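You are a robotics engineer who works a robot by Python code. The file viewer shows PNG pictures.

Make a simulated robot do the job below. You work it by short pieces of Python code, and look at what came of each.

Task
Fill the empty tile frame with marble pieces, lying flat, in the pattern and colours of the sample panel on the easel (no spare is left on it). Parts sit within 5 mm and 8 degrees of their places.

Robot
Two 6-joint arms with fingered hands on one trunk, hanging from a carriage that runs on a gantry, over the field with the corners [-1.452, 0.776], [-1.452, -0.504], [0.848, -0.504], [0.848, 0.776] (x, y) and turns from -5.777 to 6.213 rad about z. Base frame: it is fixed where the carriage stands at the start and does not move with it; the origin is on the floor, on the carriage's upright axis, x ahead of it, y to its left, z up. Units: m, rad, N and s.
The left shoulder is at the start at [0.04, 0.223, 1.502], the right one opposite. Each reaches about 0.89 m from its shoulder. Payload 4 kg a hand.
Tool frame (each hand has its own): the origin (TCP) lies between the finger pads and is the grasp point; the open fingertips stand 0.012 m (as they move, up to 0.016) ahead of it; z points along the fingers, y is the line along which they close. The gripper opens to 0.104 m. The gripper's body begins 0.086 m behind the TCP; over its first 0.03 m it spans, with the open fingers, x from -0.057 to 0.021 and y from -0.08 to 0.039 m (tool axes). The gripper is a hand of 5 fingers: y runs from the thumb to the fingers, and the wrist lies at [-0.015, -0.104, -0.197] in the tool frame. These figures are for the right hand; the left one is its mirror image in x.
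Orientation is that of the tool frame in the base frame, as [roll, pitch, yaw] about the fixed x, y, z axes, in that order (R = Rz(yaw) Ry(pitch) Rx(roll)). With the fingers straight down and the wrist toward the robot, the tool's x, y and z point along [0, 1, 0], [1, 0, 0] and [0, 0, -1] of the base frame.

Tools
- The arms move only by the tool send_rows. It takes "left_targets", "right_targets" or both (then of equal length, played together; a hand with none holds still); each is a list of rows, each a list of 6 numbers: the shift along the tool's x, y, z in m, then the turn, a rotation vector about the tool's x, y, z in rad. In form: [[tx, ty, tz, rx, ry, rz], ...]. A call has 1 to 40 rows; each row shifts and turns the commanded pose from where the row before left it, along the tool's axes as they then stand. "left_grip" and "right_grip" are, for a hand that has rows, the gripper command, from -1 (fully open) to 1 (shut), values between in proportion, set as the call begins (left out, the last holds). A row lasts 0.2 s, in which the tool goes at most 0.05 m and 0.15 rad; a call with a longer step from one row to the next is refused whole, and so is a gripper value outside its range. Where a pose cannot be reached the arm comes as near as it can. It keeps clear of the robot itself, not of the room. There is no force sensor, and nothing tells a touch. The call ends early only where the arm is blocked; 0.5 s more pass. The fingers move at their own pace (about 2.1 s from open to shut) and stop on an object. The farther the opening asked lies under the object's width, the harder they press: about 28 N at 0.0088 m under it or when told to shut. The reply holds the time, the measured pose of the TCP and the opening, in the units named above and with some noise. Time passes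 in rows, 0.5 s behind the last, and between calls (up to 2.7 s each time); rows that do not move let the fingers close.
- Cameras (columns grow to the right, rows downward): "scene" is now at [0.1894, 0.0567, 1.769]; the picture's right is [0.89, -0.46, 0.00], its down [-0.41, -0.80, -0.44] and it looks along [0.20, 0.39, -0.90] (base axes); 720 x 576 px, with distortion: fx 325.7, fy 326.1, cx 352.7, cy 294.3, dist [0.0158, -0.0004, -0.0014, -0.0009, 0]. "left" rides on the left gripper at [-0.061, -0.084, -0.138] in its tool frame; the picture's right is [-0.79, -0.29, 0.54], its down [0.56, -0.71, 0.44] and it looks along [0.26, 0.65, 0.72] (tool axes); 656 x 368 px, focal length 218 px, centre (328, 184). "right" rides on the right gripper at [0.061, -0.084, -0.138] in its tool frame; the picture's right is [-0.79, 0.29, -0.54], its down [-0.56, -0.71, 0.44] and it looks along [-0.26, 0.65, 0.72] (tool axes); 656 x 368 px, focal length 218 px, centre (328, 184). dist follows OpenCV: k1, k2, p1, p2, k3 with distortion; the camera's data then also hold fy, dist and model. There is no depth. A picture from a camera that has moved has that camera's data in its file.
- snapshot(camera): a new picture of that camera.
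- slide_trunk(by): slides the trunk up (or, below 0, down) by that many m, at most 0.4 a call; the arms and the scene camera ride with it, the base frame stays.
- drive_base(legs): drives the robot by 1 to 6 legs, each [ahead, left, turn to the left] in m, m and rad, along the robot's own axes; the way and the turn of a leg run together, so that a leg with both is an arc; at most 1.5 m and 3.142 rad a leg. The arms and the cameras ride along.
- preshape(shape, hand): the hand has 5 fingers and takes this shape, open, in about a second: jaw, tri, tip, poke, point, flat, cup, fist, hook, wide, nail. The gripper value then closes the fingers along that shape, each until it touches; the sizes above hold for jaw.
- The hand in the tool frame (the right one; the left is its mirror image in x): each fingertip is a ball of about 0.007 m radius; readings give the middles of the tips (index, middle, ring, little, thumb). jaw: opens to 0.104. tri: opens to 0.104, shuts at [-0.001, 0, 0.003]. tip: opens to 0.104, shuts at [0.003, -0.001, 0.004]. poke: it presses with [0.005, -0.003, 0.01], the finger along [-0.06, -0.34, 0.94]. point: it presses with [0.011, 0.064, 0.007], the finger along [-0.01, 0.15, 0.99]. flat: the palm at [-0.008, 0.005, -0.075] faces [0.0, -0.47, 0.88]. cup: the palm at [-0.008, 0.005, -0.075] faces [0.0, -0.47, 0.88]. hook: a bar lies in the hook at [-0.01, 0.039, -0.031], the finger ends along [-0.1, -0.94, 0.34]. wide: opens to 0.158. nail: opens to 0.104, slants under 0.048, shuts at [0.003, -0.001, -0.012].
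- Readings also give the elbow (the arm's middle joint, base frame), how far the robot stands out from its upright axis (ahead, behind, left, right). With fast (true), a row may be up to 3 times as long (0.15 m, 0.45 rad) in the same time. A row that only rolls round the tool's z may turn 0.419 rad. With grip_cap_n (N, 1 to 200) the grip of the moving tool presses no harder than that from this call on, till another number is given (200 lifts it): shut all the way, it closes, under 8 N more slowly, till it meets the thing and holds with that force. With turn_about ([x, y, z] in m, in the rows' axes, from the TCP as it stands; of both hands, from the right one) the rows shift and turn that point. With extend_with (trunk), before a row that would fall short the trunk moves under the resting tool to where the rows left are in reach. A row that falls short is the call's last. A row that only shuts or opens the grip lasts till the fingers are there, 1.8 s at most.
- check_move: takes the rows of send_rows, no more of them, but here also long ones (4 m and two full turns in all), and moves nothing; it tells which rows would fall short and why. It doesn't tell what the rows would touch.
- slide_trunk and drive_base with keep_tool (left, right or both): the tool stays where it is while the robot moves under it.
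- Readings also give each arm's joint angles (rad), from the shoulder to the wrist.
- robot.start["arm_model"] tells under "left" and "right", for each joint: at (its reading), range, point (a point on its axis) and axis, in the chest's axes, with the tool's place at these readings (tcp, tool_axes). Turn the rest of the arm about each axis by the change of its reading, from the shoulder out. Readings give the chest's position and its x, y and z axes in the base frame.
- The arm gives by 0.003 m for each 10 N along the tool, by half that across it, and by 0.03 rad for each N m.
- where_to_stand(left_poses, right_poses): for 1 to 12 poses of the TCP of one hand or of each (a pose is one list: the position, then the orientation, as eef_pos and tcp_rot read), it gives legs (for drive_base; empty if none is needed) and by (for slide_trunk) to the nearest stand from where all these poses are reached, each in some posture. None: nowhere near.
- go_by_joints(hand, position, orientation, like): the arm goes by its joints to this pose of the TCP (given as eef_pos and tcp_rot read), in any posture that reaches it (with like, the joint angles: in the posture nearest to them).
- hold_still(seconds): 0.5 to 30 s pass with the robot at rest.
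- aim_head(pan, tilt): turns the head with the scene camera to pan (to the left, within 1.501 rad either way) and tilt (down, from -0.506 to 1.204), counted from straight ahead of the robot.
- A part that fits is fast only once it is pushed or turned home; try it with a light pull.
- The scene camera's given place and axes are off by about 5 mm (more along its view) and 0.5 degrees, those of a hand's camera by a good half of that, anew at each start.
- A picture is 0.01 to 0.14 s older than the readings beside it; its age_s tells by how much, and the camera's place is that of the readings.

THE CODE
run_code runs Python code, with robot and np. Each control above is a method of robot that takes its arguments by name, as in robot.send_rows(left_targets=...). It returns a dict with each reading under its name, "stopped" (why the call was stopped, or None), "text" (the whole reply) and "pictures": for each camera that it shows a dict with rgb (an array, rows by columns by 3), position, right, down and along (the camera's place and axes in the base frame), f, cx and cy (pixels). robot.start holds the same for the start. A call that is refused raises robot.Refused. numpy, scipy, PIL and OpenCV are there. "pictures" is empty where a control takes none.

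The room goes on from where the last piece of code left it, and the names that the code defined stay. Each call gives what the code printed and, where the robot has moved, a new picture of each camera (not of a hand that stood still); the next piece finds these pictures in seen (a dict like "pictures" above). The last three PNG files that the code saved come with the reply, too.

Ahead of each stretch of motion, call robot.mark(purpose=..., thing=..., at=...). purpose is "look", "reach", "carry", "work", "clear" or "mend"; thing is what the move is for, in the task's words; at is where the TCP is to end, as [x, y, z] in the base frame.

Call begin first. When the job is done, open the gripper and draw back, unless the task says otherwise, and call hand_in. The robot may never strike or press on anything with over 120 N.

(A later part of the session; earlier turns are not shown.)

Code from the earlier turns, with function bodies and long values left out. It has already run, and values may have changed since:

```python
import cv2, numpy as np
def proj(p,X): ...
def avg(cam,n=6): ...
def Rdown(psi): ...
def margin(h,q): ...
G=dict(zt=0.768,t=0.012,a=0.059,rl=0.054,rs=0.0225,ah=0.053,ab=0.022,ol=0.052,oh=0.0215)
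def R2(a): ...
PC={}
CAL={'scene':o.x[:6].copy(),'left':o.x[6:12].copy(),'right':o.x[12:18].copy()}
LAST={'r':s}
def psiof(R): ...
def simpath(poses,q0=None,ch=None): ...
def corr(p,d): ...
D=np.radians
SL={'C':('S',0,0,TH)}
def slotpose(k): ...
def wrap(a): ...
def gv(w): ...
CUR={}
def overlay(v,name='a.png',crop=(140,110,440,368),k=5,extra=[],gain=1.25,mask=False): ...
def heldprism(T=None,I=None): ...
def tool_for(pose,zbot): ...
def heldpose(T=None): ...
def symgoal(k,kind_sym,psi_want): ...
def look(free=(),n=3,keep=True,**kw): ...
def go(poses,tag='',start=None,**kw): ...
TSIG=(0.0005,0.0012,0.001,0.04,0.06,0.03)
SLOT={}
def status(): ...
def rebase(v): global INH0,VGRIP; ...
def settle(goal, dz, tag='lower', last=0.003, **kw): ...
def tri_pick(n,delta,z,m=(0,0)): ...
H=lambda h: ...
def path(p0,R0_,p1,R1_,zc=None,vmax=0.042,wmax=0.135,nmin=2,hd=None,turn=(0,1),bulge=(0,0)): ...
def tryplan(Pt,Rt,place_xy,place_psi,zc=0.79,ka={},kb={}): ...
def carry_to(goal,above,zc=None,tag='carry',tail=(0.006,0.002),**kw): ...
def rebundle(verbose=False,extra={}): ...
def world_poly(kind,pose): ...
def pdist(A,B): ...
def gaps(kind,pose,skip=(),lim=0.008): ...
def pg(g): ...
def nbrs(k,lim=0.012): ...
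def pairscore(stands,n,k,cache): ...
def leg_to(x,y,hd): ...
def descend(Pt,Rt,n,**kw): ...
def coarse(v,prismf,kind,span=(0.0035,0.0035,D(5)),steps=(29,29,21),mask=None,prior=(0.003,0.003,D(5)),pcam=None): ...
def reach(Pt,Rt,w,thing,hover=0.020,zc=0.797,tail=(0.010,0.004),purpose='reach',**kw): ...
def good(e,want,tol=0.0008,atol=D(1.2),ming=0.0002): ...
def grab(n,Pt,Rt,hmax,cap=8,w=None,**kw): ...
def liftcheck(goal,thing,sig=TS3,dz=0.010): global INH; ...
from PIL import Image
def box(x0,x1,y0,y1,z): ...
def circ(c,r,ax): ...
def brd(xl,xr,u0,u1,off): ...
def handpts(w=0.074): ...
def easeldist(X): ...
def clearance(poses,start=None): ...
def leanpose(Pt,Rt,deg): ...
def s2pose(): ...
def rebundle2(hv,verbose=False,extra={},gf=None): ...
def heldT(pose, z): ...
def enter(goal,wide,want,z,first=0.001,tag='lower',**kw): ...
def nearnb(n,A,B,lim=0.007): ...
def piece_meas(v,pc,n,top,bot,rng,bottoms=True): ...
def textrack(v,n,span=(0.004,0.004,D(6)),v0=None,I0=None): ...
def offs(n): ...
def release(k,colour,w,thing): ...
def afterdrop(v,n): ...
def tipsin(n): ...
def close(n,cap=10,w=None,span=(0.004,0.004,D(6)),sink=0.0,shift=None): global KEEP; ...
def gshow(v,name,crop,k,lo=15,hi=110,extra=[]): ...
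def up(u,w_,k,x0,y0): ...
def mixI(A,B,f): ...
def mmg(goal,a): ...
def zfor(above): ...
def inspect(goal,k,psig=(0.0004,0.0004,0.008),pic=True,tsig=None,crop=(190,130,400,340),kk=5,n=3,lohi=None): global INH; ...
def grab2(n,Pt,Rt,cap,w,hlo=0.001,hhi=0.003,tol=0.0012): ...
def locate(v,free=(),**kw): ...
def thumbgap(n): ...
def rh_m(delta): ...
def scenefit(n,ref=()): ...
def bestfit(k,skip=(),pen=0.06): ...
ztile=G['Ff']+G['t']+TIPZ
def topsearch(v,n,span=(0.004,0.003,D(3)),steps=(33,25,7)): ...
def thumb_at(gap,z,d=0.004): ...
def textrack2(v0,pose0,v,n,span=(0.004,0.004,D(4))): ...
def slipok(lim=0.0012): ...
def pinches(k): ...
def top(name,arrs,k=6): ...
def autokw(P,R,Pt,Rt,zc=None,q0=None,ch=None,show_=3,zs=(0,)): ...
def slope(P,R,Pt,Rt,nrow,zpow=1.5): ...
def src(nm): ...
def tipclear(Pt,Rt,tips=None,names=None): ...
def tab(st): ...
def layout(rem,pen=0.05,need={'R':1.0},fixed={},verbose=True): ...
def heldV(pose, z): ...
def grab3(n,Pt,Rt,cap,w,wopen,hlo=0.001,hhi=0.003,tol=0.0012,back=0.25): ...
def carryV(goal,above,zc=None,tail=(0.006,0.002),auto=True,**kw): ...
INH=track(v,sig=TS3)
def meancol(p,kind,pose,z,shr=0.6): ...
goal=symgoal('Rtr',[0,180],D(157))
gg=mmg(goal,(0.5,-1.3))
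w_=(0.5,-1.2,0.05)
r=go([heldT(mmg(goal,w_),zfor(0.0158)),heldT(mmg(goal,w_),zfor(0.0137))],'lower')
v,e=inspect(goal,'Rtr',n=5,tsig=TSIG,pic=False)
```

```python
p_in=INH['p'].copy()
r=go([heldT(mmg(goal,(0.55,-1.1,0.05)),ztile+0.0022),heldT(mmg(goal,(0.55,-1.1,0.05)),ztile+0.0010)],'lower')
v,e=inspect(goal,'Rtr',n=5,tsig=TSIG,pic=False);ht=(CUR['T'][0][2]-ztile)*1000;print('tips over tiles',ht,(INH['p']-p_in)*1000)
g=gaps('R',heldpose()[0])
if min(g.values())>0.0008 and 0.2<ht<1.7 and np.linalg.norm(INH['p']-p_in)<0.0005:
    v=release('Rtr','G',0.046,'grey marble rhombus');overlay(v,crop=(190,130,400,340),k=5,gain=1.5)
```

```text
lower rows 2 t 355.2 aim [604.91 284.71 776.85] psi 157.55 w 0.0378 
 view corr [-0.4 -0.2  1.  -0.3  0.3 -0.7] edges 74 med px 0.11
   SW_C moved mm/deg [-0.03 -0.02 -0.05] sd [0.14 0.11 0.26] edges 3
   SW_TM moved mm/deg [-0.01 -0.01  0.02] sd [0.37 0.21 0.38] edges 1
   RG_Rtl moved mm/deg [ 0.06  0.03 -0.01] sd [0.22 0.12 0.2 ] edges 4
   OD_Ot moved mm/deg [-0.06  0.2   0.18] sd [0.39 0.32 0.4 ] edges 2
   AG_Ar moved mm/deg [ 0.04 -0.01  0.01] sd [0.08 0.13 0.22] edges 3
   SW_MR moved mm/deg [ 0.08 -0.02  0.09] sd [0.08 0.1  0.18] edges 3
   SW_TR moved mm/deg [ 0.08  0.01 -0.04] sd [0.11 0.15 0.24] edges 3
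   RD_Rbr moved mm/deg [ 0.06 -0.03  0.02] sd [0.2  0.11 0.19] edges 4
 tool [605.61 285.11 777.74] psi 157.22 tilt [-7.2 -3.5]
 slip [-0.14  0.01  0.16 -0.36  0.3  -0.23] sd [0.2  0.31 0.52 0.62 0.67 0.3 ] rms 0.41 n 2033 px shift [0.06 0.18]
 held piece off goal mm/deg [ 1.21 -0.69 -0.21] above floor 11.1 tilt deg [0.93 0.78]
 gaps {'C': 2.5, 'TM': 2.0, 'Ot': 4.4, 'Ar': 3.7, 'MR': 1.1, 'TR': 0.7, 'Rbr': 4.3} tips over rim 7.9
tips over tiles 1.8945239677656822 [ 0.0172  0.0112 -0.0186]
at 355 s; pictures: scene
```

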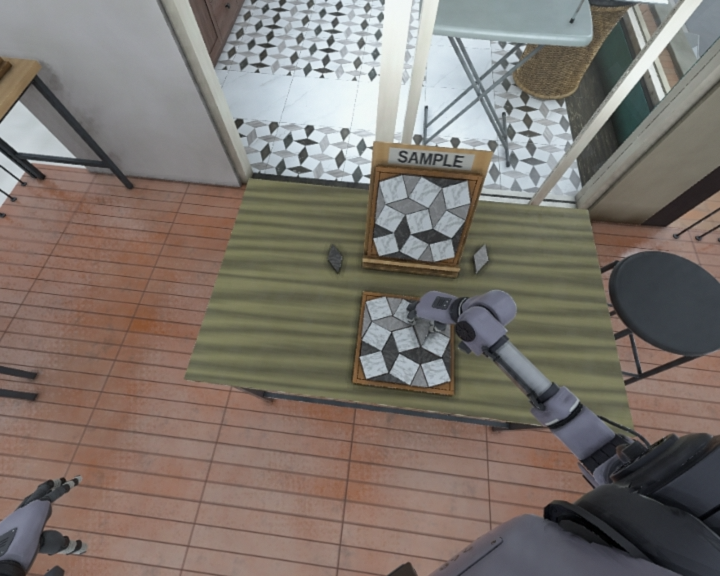

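```python
r=go([heldT(mmg(goal,(0.75,-1.1,-0.05)),CUR['T'][0][2]-0.0007)],'lower')
v,e=inspect(goal,'Rtr',n=5,tsig=TSIG,pic=False);ht=(CUR['T'][0][2]-ztile)*1000;print('tips over tiles',ht,(INH['p']-p_in)*1000)
g=gaps('R',heldpose()[0])
if min(g.values())>0.0007 and 0.1<ht<1.6 and np.linalg.norm(INH['p']-p_in)<0.0005:
    v=release('Rtr','G',0.046,'grey marble rhombus');overlay(v,crop=(190,130,400,340),k=5,gain=1.5)
```

```text
lower rows 1 t 355.9 aim [605.14 284.71 777.04] psi 157.38 w 0.0378 
 view corr [-0.  -0.7 -0.6  0.3 -1.2  0.3] edges 72 med px 0.11
   SW_C moved mm/deg [0.08 0.02 0.04] sd [0.14 0.11 0.26] edges 3
   SW_TM moved mm/deg [0.02 0.05 0.12] sd [0.37 0.22 0.41] edges 1
   RG_Rtl moved mm/deg [ 0.01 -0.02  0.01] sd [0.22 0.12 0.21] edges 4
   OD_Ot moved mm/deg [-0.05  0.    0.02] sd [0.39 0.31 0.4 ] edges 2
   AG_Ar moved mm/deg [ 0.01 -0.01  0.04] sd [0.09 0.13 0.22] edges 3
   SW_MR moved mm/deg [ 0.08 -0.03  0.17] sd [0.08 0.1  0.17] edges 3
   SW_TR moved mm/deg [-0.02  0.03 -0.02] sd [0.11 0.15 0.24] edges 3
   RD_Rbr moved mm/deg [ 0.01 -0.    0.  ] sd [0.2  0.11 0.19] edges 4
 tool [605.07 284.59 776.79] psi 157.69 tilt [-6.4 -4. ]
 slip [-0.15  0.01  0.14 -0.15  0.25 -0.25] sd [0.21 0.32 0.53 0.63 0.7  0.32] rms 0.42 n 2033 px shift [0.09 0.18]
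 held piece off goal mm/deg [ 0.7  -1.23  0.27] above floor 10.2 tilt deg [0.67 0.84]
 gaps {'C': 2.0, 'TM': 1.4, 'Rtl': 7.7, 'Ot': 4.9, 'Ar': 4.3, 'MR': 1.4, 'TR': 1.5, 'Rbr': 3.8} tips over rim 6.9
tips over tiles 0.9409229921988338 [ 0.0127  0.0143 -0.0406]
open 357.0 0.0434 [[0.0072, 0.0293, 0.0037], [-0.0097, 0.0291, 0.0043], [0.0005, -0.0294, 0.0033]]
 view corr [ 0.  -0.6 -0.6  0.6 -1.3  0.5] edges 78 med px 0.13
 tool [605.01 284.58 776.77] psi 157.71 tilt [-7.1 -3.6]
  veining RG_Rtr [0.04 1.2  0.45] rms 0.53 n 1305
  by veining [ 0.74 -0.03  0.72]
 view corr [ 0.  -0.7 -0.6  0.4 -1.2  0.4] edges 79 med px 0.11
   RG_Rtr moved mm/deg [-0.21  0.19  0.21] sd [0.12 0.19 0.22] edges 3
   SW_C moved mm/deg [-0.13 -0.06  0.05] sd [0.1  0.1  0.23] edges 4
   SW_TM moved mm/deg [-0.51  0.21 -0.02] sd [0.18 0.17 0.39] edges 2
   OD_Ot moved mm/deg [-0.03  0.    0.01] sd [0.39 0.32 0.4 ] edges 2
   SW_MR moved mm/deg [-0.01  0.05 -0.09] sd [0.07 0.08 0.16] edges 4
   SW_TR moved mm/deg [ 0.12 -0.01 -0.  ] sd [0.1  0.14 0.25] edges 3
   SW_C [0.15 0.09 0.04]
   AG_Ab [ 1.11 -1.3  -0.05]
   SW_BM [ 1.03 -1.28 -0.31]
   AG_At [ 0.93 -1.28 -0.15]
   AD_Al [ 1.17 -0.7   1.15]
   SW_TM [ 0.21 -1.27 -0.61]
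   SW_ML [ 0.13 -0.92 -0.02]
   OD_Ob [ 0.4  -0.33 -0.17]
   OG_Ol [-1.52 -0.67  0.07]
   SW_TL [-0.97  0.76  0.14]
   RG_Rtl [-3.21 -0.44 -0.29]
   SW_BL [-0.19  0.41 -0.09]
   RD_Rbl [ 0.39 -1.68 -1.05]
   OD_Ot [ 0.11 -0.23  2.31]
   AG_Ar [ 0.66  0.66 -1.07]
   SW_MR [0.58 0.04 0.29]
   SW_TR [-0.49  0.63 -0.18]
   OD_Or [ 1.23  0.83 -0.3 ]
   SW_BR [ 1.93 -0.1  -0.27]
   RD_Rbr [-0.17 -1.16 -1.47]
   RG_Rtr [0.53 0.17 0.92]
 gaps {'C': 2.4, 'TM': 0.7, 'Rtl': 7.6, 'Ot': 3.7, 'Ar': 3.9, 'MR': 1.5, 'TR': 1.2, 'Rbr': 5.2}
at 357 s; pictures: scene, right, a.png
```

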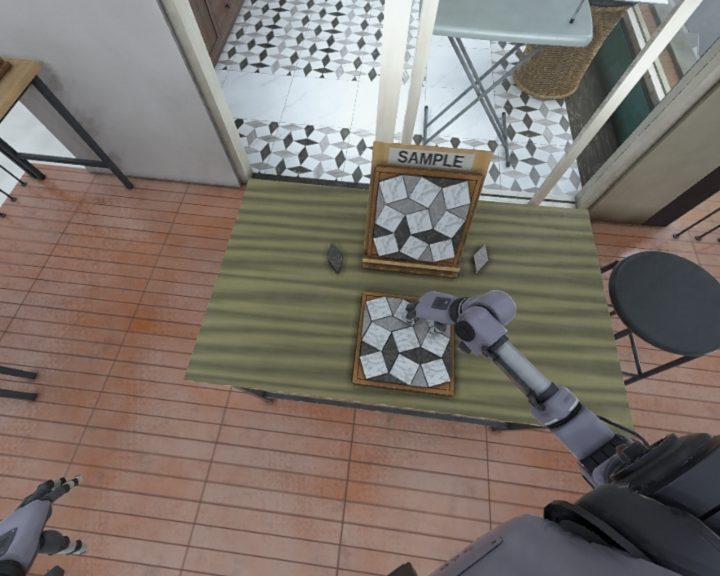

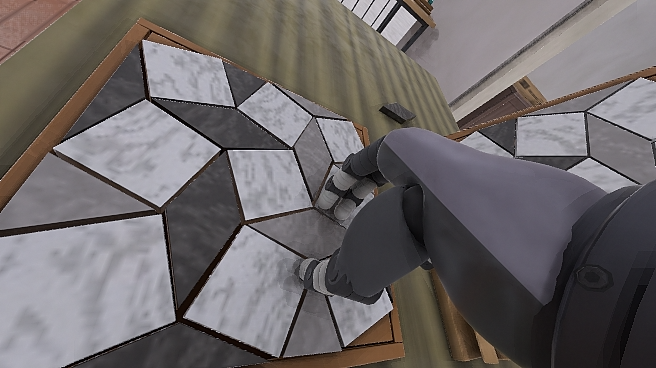

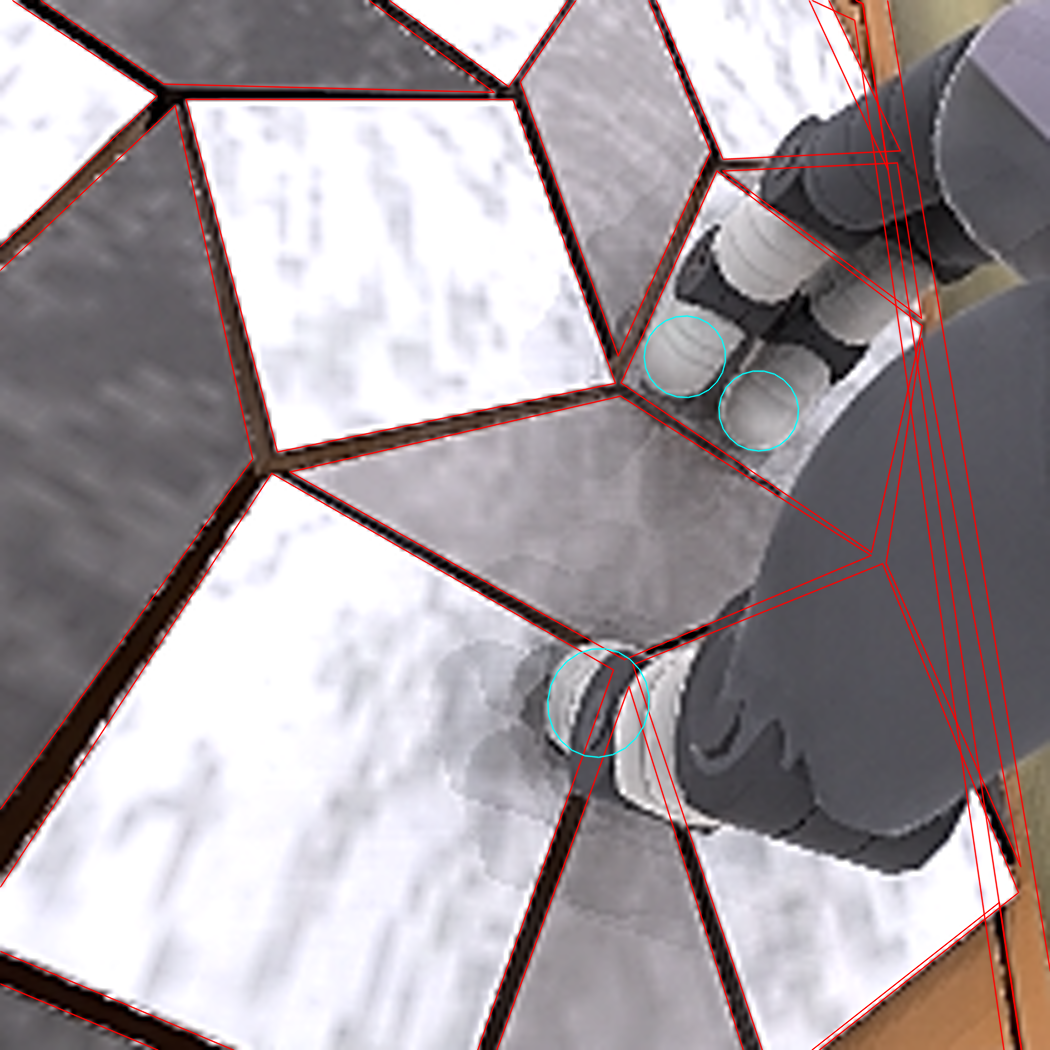

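```python
P,R=CUR['T'];Pe=np.array([0.73,0.325,0.875]);Re=Rdown(D(150))
fr=[(0,0.008),(0.0,0.024),(0.12,0.048),(0.35,0.070),(0.62,0.086),(0.87,0.095),(1,Pe[2]-P[2])]
ps0=psiof(R);poses=[(np.r_[P[:2]+(Pe-P)[:2]*f,P[2]+dz],Rdown(ps0+wrap(D(150)-ps0)*f) if f>0 else R) for f,dz in fr]
Q,E=simpath(poses);print(np.round(Q[-1],2),E.max(),min(margin('right',q) for q in Q),np.abs(np.diff(Q,axis=0)).max(),clearance(poses))
robot.mark(purpose='clear',thing='tile frame',at=[float(x) for x in Pe])
r=go(poses,'clear',right_grip=-1.0);print(r['clock'],r['stopped'],r['right_grip_width'],r['left_grip_width'])
```

```text
[-0.96  1.42  0.    1.75 -0.58  0.08  1.67] 0.005520190309948098 0.18795471396989671 0.9401076803039622 [ 94  98 105 112 118 113 110]
Traceback (most recent call last):
  File "code243", line 7, in <module>
    r=go(poses,'clear',right_grip=-1.0);print(r['clock'],r['stopped'],r['right_grip_width'],r['left_grip_width'])
  File "code28", line 5, in go
    if not c['text'].startswith('every row is in reach'): raise RuntimeError(c['text'])
                                                          ^^^^^^^^^^^^^^^^^^^^^^^^^^^^^
RuntimeError: right hand would fall short: row 7 (row 7: the arm can't take that pose from this posture; short by 0.014 m and 0.017 rad; the last pose is in reach with the trunk moved by 0.05 m; with extend_with the robot looks for a place from which the rows are in reach)
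right fingertips at the last pose, as now bent (base frame): [[0.701, 0.331, 0.871], [0.71, 0.346, 0.871], [0.748, 0.344, 0.941], [0.758, 0.357, 0.945], [0.756, 0.309, 0.872]]
at 357 s; pictures: scene
```

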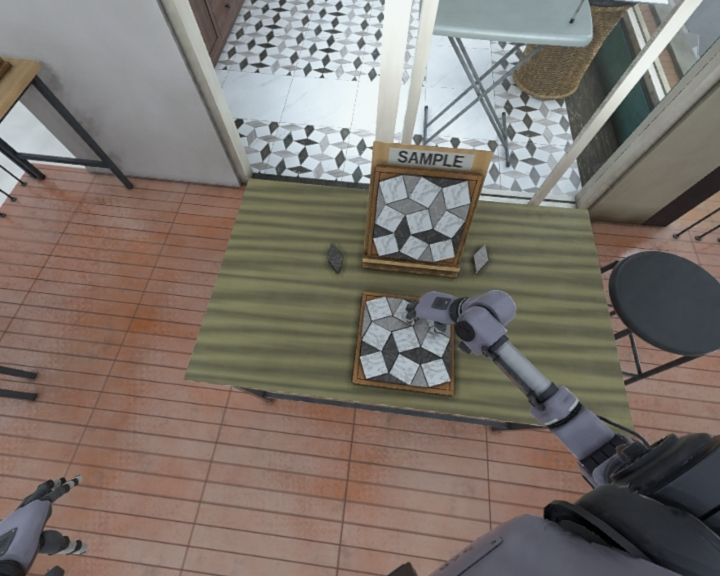

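```python
def retreat(Pe,pe):
    P,R=CUR['T'];ps0=psiof(R);Dz=Pe[2]-P[2];L=np.linalg.norm((Pe-P)[:2]);nr=int(max(5,np.ceil(L/0.036)+1))
    out=[(P+[0,0,0.008],R),(P+[0,0,0.022],R)]
    for u in np.linspace(0,1,nr+1)[1:]:
        f=0.5*u+0.5*u*u*(3-2*u);out.append((np.r_[P[:2]+(Pe-P)[:2]*f,P[2]+0.022+(Dz-0.022)*(1-(1-u)**1.8)],Rdown(ps0+wrap(pe-ps0)*f)))
    return out
cam_p=np.array([0.061,-0.084,-0.138]);cr=np.array([[-0.79,0.29,-0.54],[-0.56,-0.71,0.44],[-0.26,0.65,0.72]])
cor=np.array([[G['fx']+a*G['Fi'],G['fy']+b*G['Fi'],0.764] for a in(-1,1) for b in(-1,1)]);res=[]
for x in (0.72,0.76,0.80,0.84):
    for y in (0.30,0.34,0.38):
        for z in (0.84,0.86,0.88):
            for pe in (135,150,165,180,195):
                Pe=np.array([x,y,z]);Re=Rdown(D(pe));c=((cor-Pe)@Re-cam_p)@cr.T;uv=c[:,:2]/c[:,2:]*218+[328,184]
                vis=min(uv[:,0].min(),uv[:,1].min(),368-uv[:,1].max(),330-uv[:,0].max())
                if vis<0: continue
                poses=retreat(Pe,D(pe));Q,E=simpath(poses)
                if E.max()>5e-4: continue
                res.append((x,y,z,pe,round(vis),round(float(min(margin('right',q) for q in Q)),2),round(float(np.abs(np.diff(Q,axis=0)).max()),2),round(float(Q[:,5].max()),2),int(clearance(poses).min()),len(poses)))
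for a in sorted(res,key=lambda a:a[6])[:20]:print(a)
```

```text
(0.72, 0.3, 0.84, 150, 1, 0.35, 0.16, -0.39, 94, 7)
(0.72, 0.34, 0.84, 165, 5, 0.53, 0.17, -0.6, 87, 7)
(0.72, 0.34, 0.86, 165, 11, 0.5, 0.2, -0.46, 94, 7)
(0.72, 0.38, 0.88, 180, 2, 0.52, 0.23, -0.82, 82, 8)
(0.72, 0.3, 0.86, 135, 6, 0.26, 0.36, -0.41, 94, 7)
(0.76, 0.38, 0.88, 165, 4, 0.44, 0.4, -0.35, 75, 9)
(0.72, 0.3, 0.86, 150, 9, 0.19, 0.45, -0.21, 94, 7)
(0.76, 0.34, 0.86, 165, 9, 0.26, 0.66, -0.14, 94, 8)
at 357 s; pictures: none, as the robot has not moved
```

```python
Pe=np.array([0.72,0.34,0.865]);poses=retreat(Pe,D(165))
robot.mark(purpose='clear',thing='tile frame',at=[float(x) for x in Pe])
r=go(poses,'clear',right_grip=-1.0);print(r['clock'],r['stopped'],r['right_grip_width'],r['left_grip_width'])
before={n_:PC[n_].copy() for n_ in SLOT}
v=look(list(SLOT),n=8,rngs=(2.5,1.2),psig=(0.001,0.001,0.02));status()
overlay(v,crop=(0,0,340,368),k=4,gain=1.4)
```

```text
clear rows 7 t 358.9 aim [720. 340. 865.] psi 165.00 w 0.0986 
358.9 None 0.0986 0.1035
 view corr [ 0.2 -0.7 -1.4  1.4 -0.2 -0. ] edges 100 med px 0.11
   SW_C moved mm/deg [-0.17 -0.21 -0.11] sd [0.2  0.18 0.45] edges 4
   AG_Ab moved mm/deg [-0.04 -0.04 -0.06] sd [0.18 0.12 0.37] edges 3
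   SW_BM moved mm/deg [-0.26 -0.03 -0.12] sd [0.18 0.15 0.39] edges 4
   AG_At moved mm/deg [-0.57 -0.17  0.08] sd [0.36 0.26 0.74] edges 3
   AD_Al moved mm/deg [ 0.58 -1.18 -0.28] sd [0.55 0.55 0.99] edges 2
   SW_TM moved mm/deg [-0.23 -0.43 -0.02] sd [0.25 0.21 0.54] edges 4
   SW_ML moved mm/deg [-0.16 -0.29 -0.22] sd [0.27 0.23 0.56] edges 4
   OD_Ob moved mm/deg [-1.23  0.17 -0.17] sd [0.65 0.19 0.41] edges 3
   OG_Ol moved mm/deg [-0.67 -0.41 -0.21] sd [0.27 0.71 0.52] edges 3
   SW_TL moved mm/deg [-0.42  0.23 -0.12] sd [0.3  0.25 0.61] edges 4
   RG_Rtl moved mm/deg [-0.13 -0.12 -0.33] sd [0.39 0.2  0.37] edges 4
   SW_BL moved mm/deg [-0.14 -0.02 -0.03] sd [0.24 0.18 0.45] edges 4
   RD_Rbl moved mm/deg [-0.03  0.09  0.44] sd [0.36 0.66 0.66] edges 4
   OD_Ot moved mm/deg [-0.54  0.28 -0.7 ] sd [0.77 0.28 0.56] edges 3
   AG_Ar moved mm/deg [-0.3  -0.46  0.06] sd [0.15 0.18 0.42] edges 3
   SW_MR moved mm/deg [-0.43 -0.22 -0.12] sd [0.15 0.16 0.35] edges 4
   SW_TR moved mm/deg [-0.12 -0.35  0.02] sd [0.15 0.19 0.38] edges 4
   OD_Or moved mm/deg [-0.32  0.05 -0.  ] sd [0.17 0.59 0.37] edges 3
   SW_BR moved mm/deg [-0.45 -0.03 -0.02] sd [0.15 0.11 0.22] edges 4
   RD_Rbr moved mm/deg [-0.72  0.06  0.24] sd [0.41 0.2  0.39] edges 4
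   RG_Rtr moved mm/deg [-0.56 -0.35  0.09] sd [0.19 0.38 0.36] edges 4
 tool [719.53 338.69 864.79] psi 164.73 tilt [-3.2 -0.6]
   SW_C [-0.02 -0.12 -0.08]
   AG_Ab [ 1.07 -1.34 -0.11]
   SW_BM [ 0.78 -1.31 -0.43]
   AG_At [ 0.36 -1.45 -0.07]
   AD_Al [ 1.75 -1.88  0.87]
   SW_TM [-0.02 -1.7  -0.63]
   SW_ML [-0.03 -1.21 -0.23]
   OD_Ob [-0.82 -0.17 -0.34]
   OG_Ol [-2.19 -1.08 -0.14]
   SW_TL [-1.4   0.99  0.02]
   RG_Rtl [-3.34 -0.56 -0.63]
   SW_BL [-0.33  0.39 -0.12]
   RD_Rbl [ 0.35 -1.59 -0.6 ]
   OD_Ot [-0.42  0.05  1.61]
   AG_Ar [ 0.36  0.2  -1.01]
   SW_MR [ 0.16 -0.18  0.17]
   SW_TR [-0.62  0.28 -0.16]
   OD_Or [ 0.91  0.88 -0.31]
   SW_BR [ 1.48 -0.13 -0.29]
   RD_Rbr [-0.9  -1.1  -1.23]
   RG_Rtr [-0.03 -0.19  1.01]
at 359 s; pictures: scene, right, a.png
```

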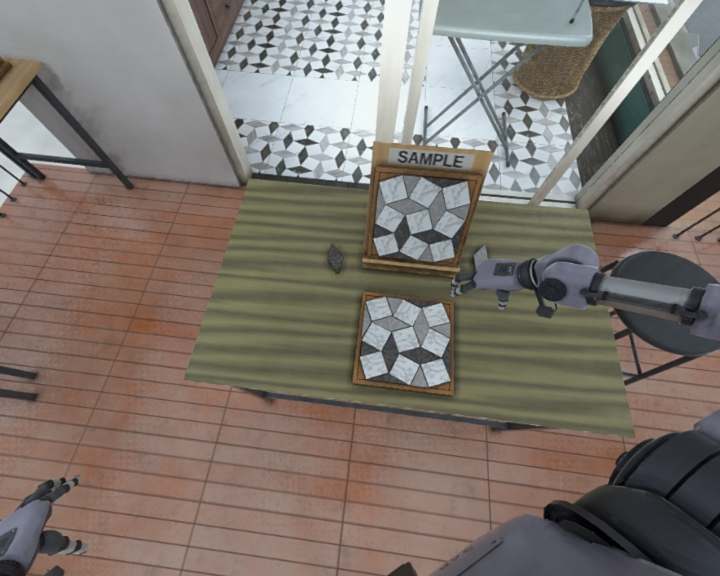

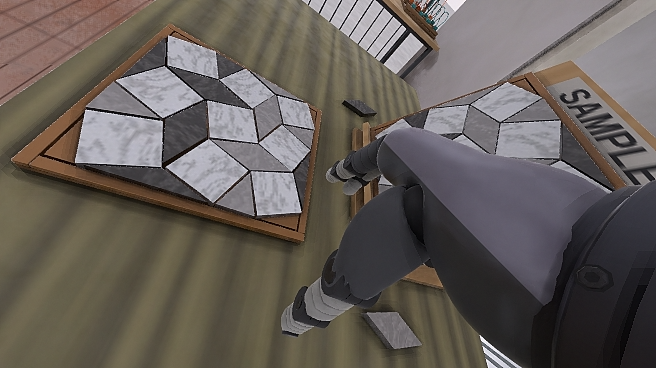

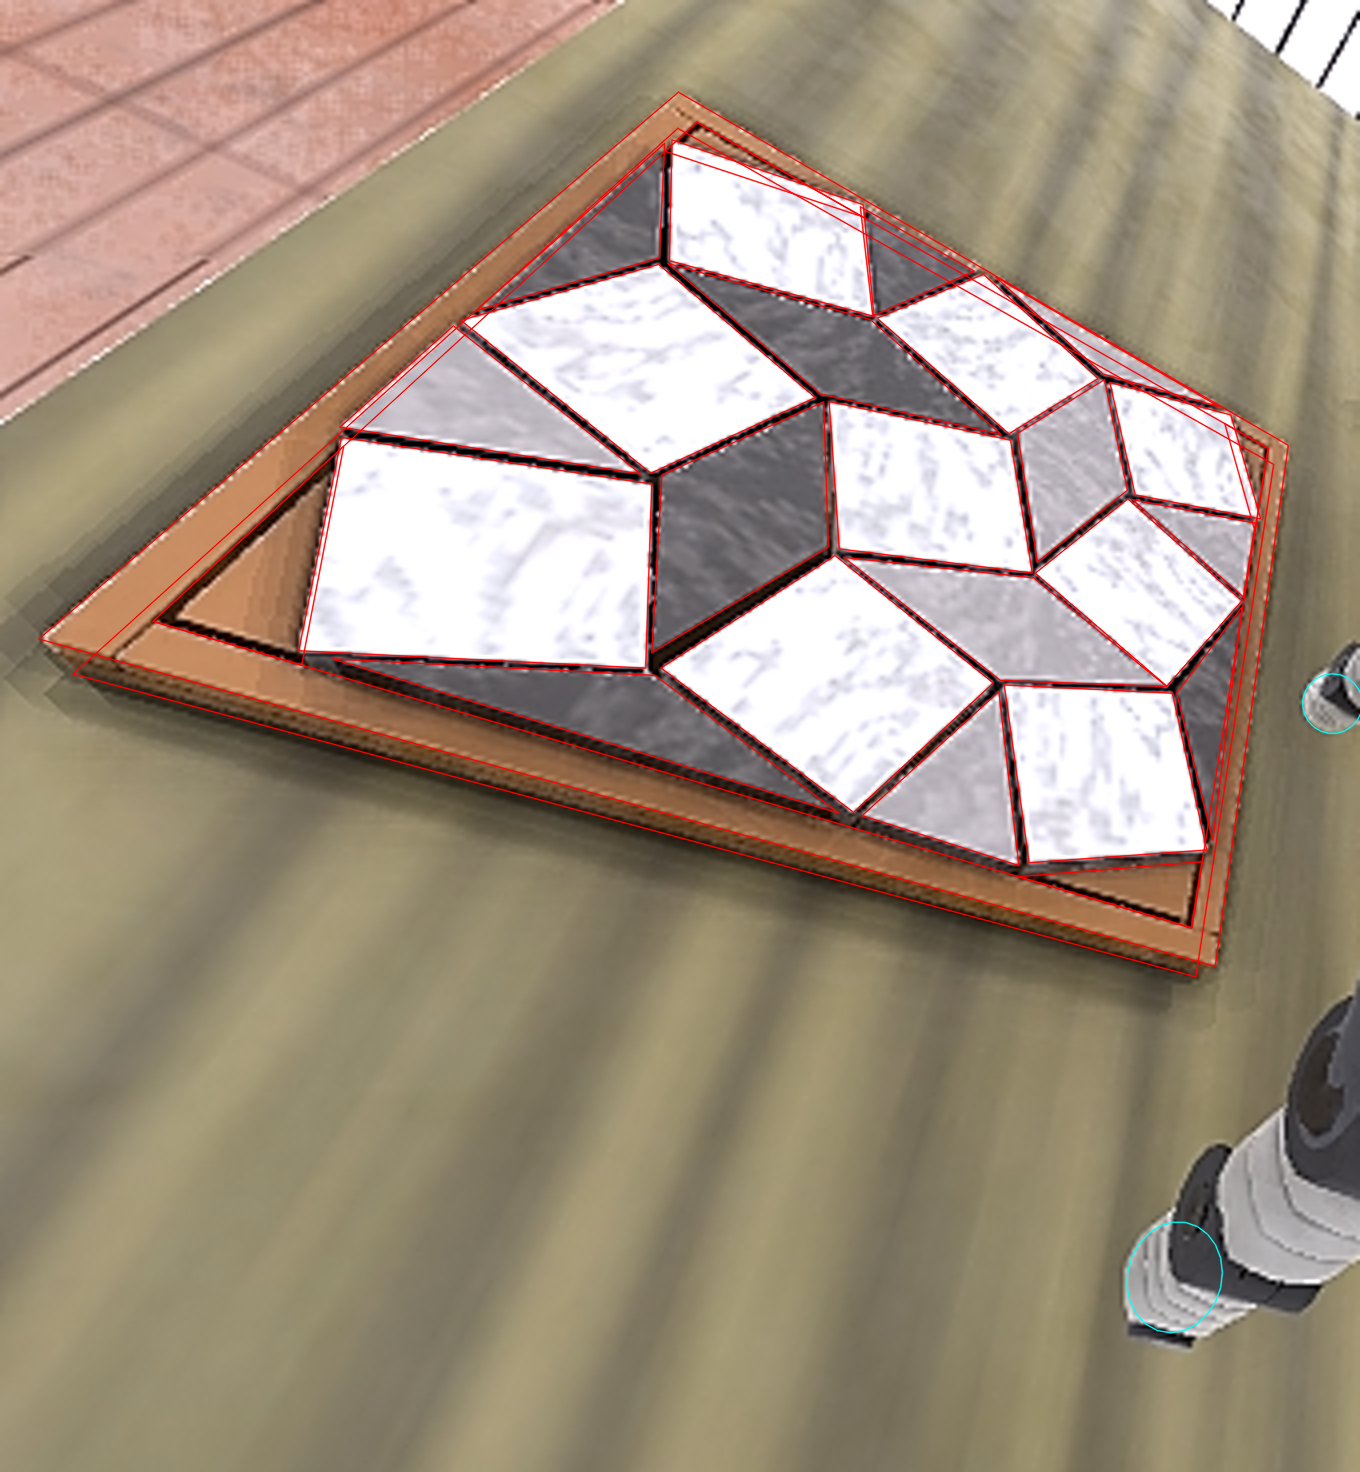

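```python
ps=avg('scene',10);pc=corr(ps,CAL['scene']);im=np.asarray(pc['rgb'],np.float32)
N=560;half=0.128;u=(np.arange(N)+0.5)/N*2*half-half;X,Y=np.meshgrid(u,-u)
W=np.c_[X.ravel(),Y.ravel()]@R2(G['fa']).T+[G['fx'],G['fy']];uv=proj(pc,np.c_[W,np.full(len(W),G['Ff']+G['t'])]).astype(np.float32)
A=cv2.remap(im,uv[:,0].reshape(N,N),uv[:,1].reshape(N,N),cv2.INTER_CUBIC)
# sample: homography from its four inner corners, refined against the frame's picture
s_=N/(2*half);m0=(half-G['Fi'])*s_;dst=np.float32([[m0,m0],[N-m0,m0],[N-m0,N-m0],[m0,N-m0]])
srcp=np.float32([[380.5,172.5],[478,180],[455.5,263],[370,257]])
Hm=cv2.getPerspectiveTransform(dst,srcp).astype(np.float32)
B=cv2.warpPerspective(im,Hm,(N,N),flags=cv2.INTER_CUBIC|cv2.WARP_INVERSE_MAP)
try:
    Wm=np.eye(3,dtype=np.float32);cc,Wm=cv2.findTransformECC(A.mean(2),B.mean(2),Wm,cv2.MOTION_HOMOGRAPHY,(3,100,1e-6),None,9);print('corr',cc)
    B=cv2.warpPerspective(im,Hm@Wm,(N,N),flags=cv2.INTER_CUBIC|cv2.WARP_INVERSE_MAP)
except Exception as e: print(e)
for k in SL:
    Wp=world_poly(SL[k][0],slotpose(k));Wp=Wp.mean(0)+(Wp-Wp.mean(0))*0.45;L=(Wp-[G['fx'],G['fy']])@R2(G['fa']);px=np.c_[(L[:,0]+half)*s_,(half-L[:,1])*s_]
    m=np.zeros((N,N),np.uint8);cv2.fillPoly(m,[np.round(px).astype(np.int32)],1);n_=[a for a in SLOT if SLOT[a]==k][0];o=offs(n_)
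    print('%4s frame %3d sample %3d   off %.1f mm %.1f deg'%(k,A[m>0].mean(),B[m>0].mean(),np.hypot(o[0],o[1]),o[2]))
Image.fromarray(np.clip(np.hstack([B,A])*1.15,0,255).astype(np.uint8)).save('cmp.png')
```

```text
scene pos sd [0. 0. 0.] along sd [0. 0. 0.] t None
corr 0.9530469834535963
   C frame 181 sample 161   off 0.1 mm -0.1 deg
  TM frame 178 sample 160   off 1.7 mm -0.6 deg
  TR frame 180 sample 161   off 0.7 mm -0.2 deg
  At frame 127 sample 114   off 1.5 mm -0.1 deg
  Ot frame  64 sample  58   off 0.4 mm 1.6 deg
 Rtr frame 132 sample 117   off 0.2 mm 1.0 deg
  ML frame 177 sample 165   off 1.2 mm -0.2 deg
  TL frame 176 sample 165   off 1.7 mm 0.0 deg
  Al frame  70 sample  63   off 2.6 mm 0.9 deg
  Ol frame 128 sample 121   off 2.4 mm -0.1 deg
 Rtl frame 130 sample 118   off 3.4 mm -0.6 deg
  BM frame 185 sample 159   off 1.5 mm -0.4 deg
  BL frame 181 sample 162   off 0.5 mm -0.1 deg
  Ab frame 135 sample 112   off 1.7 mm -0.1 deg
  Ob frame  71 sample  62   off 0.8 mm -0.3 deg
 Rbl frame  70 sample  61   off 1.6 mm -0.6 deg
  MR frame 183 sample 160   off 0.2 mm 0.2 deg
  BR frame 185 sample 157   off 1.5 mm -0.3 deg
  Ar frame 132 sample 114   off 0.4 mm -1.0 deg
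  Or frame  68 sample  55   off 1.3 mm -0.3 deg
 Rbr frame  69 sample  59   off 1.4 mm -1.2 deg
at 359 s; pictures: cmp.png
```

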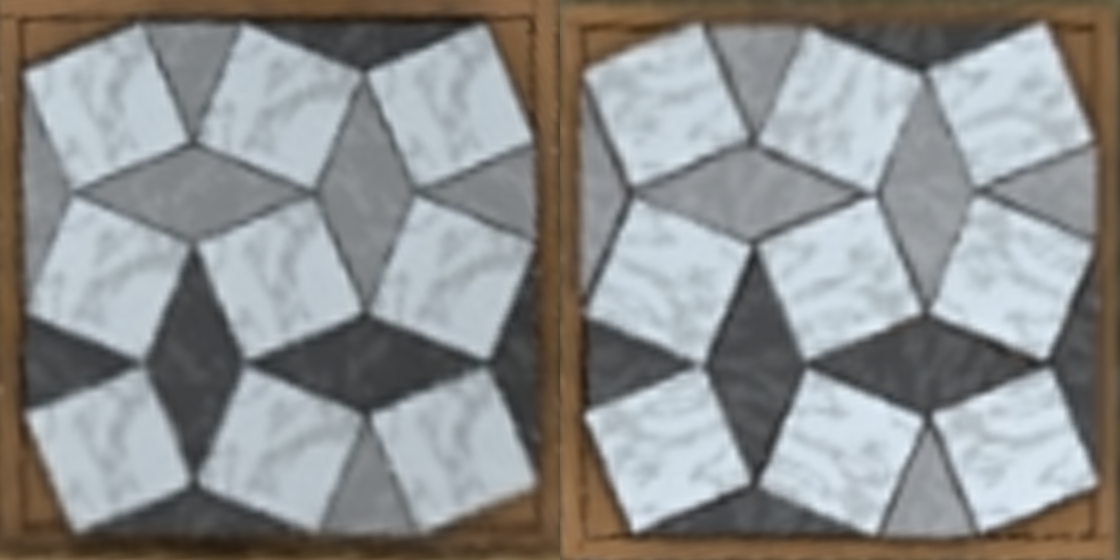

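Request:
hand_in()

```text
Handed in.
```

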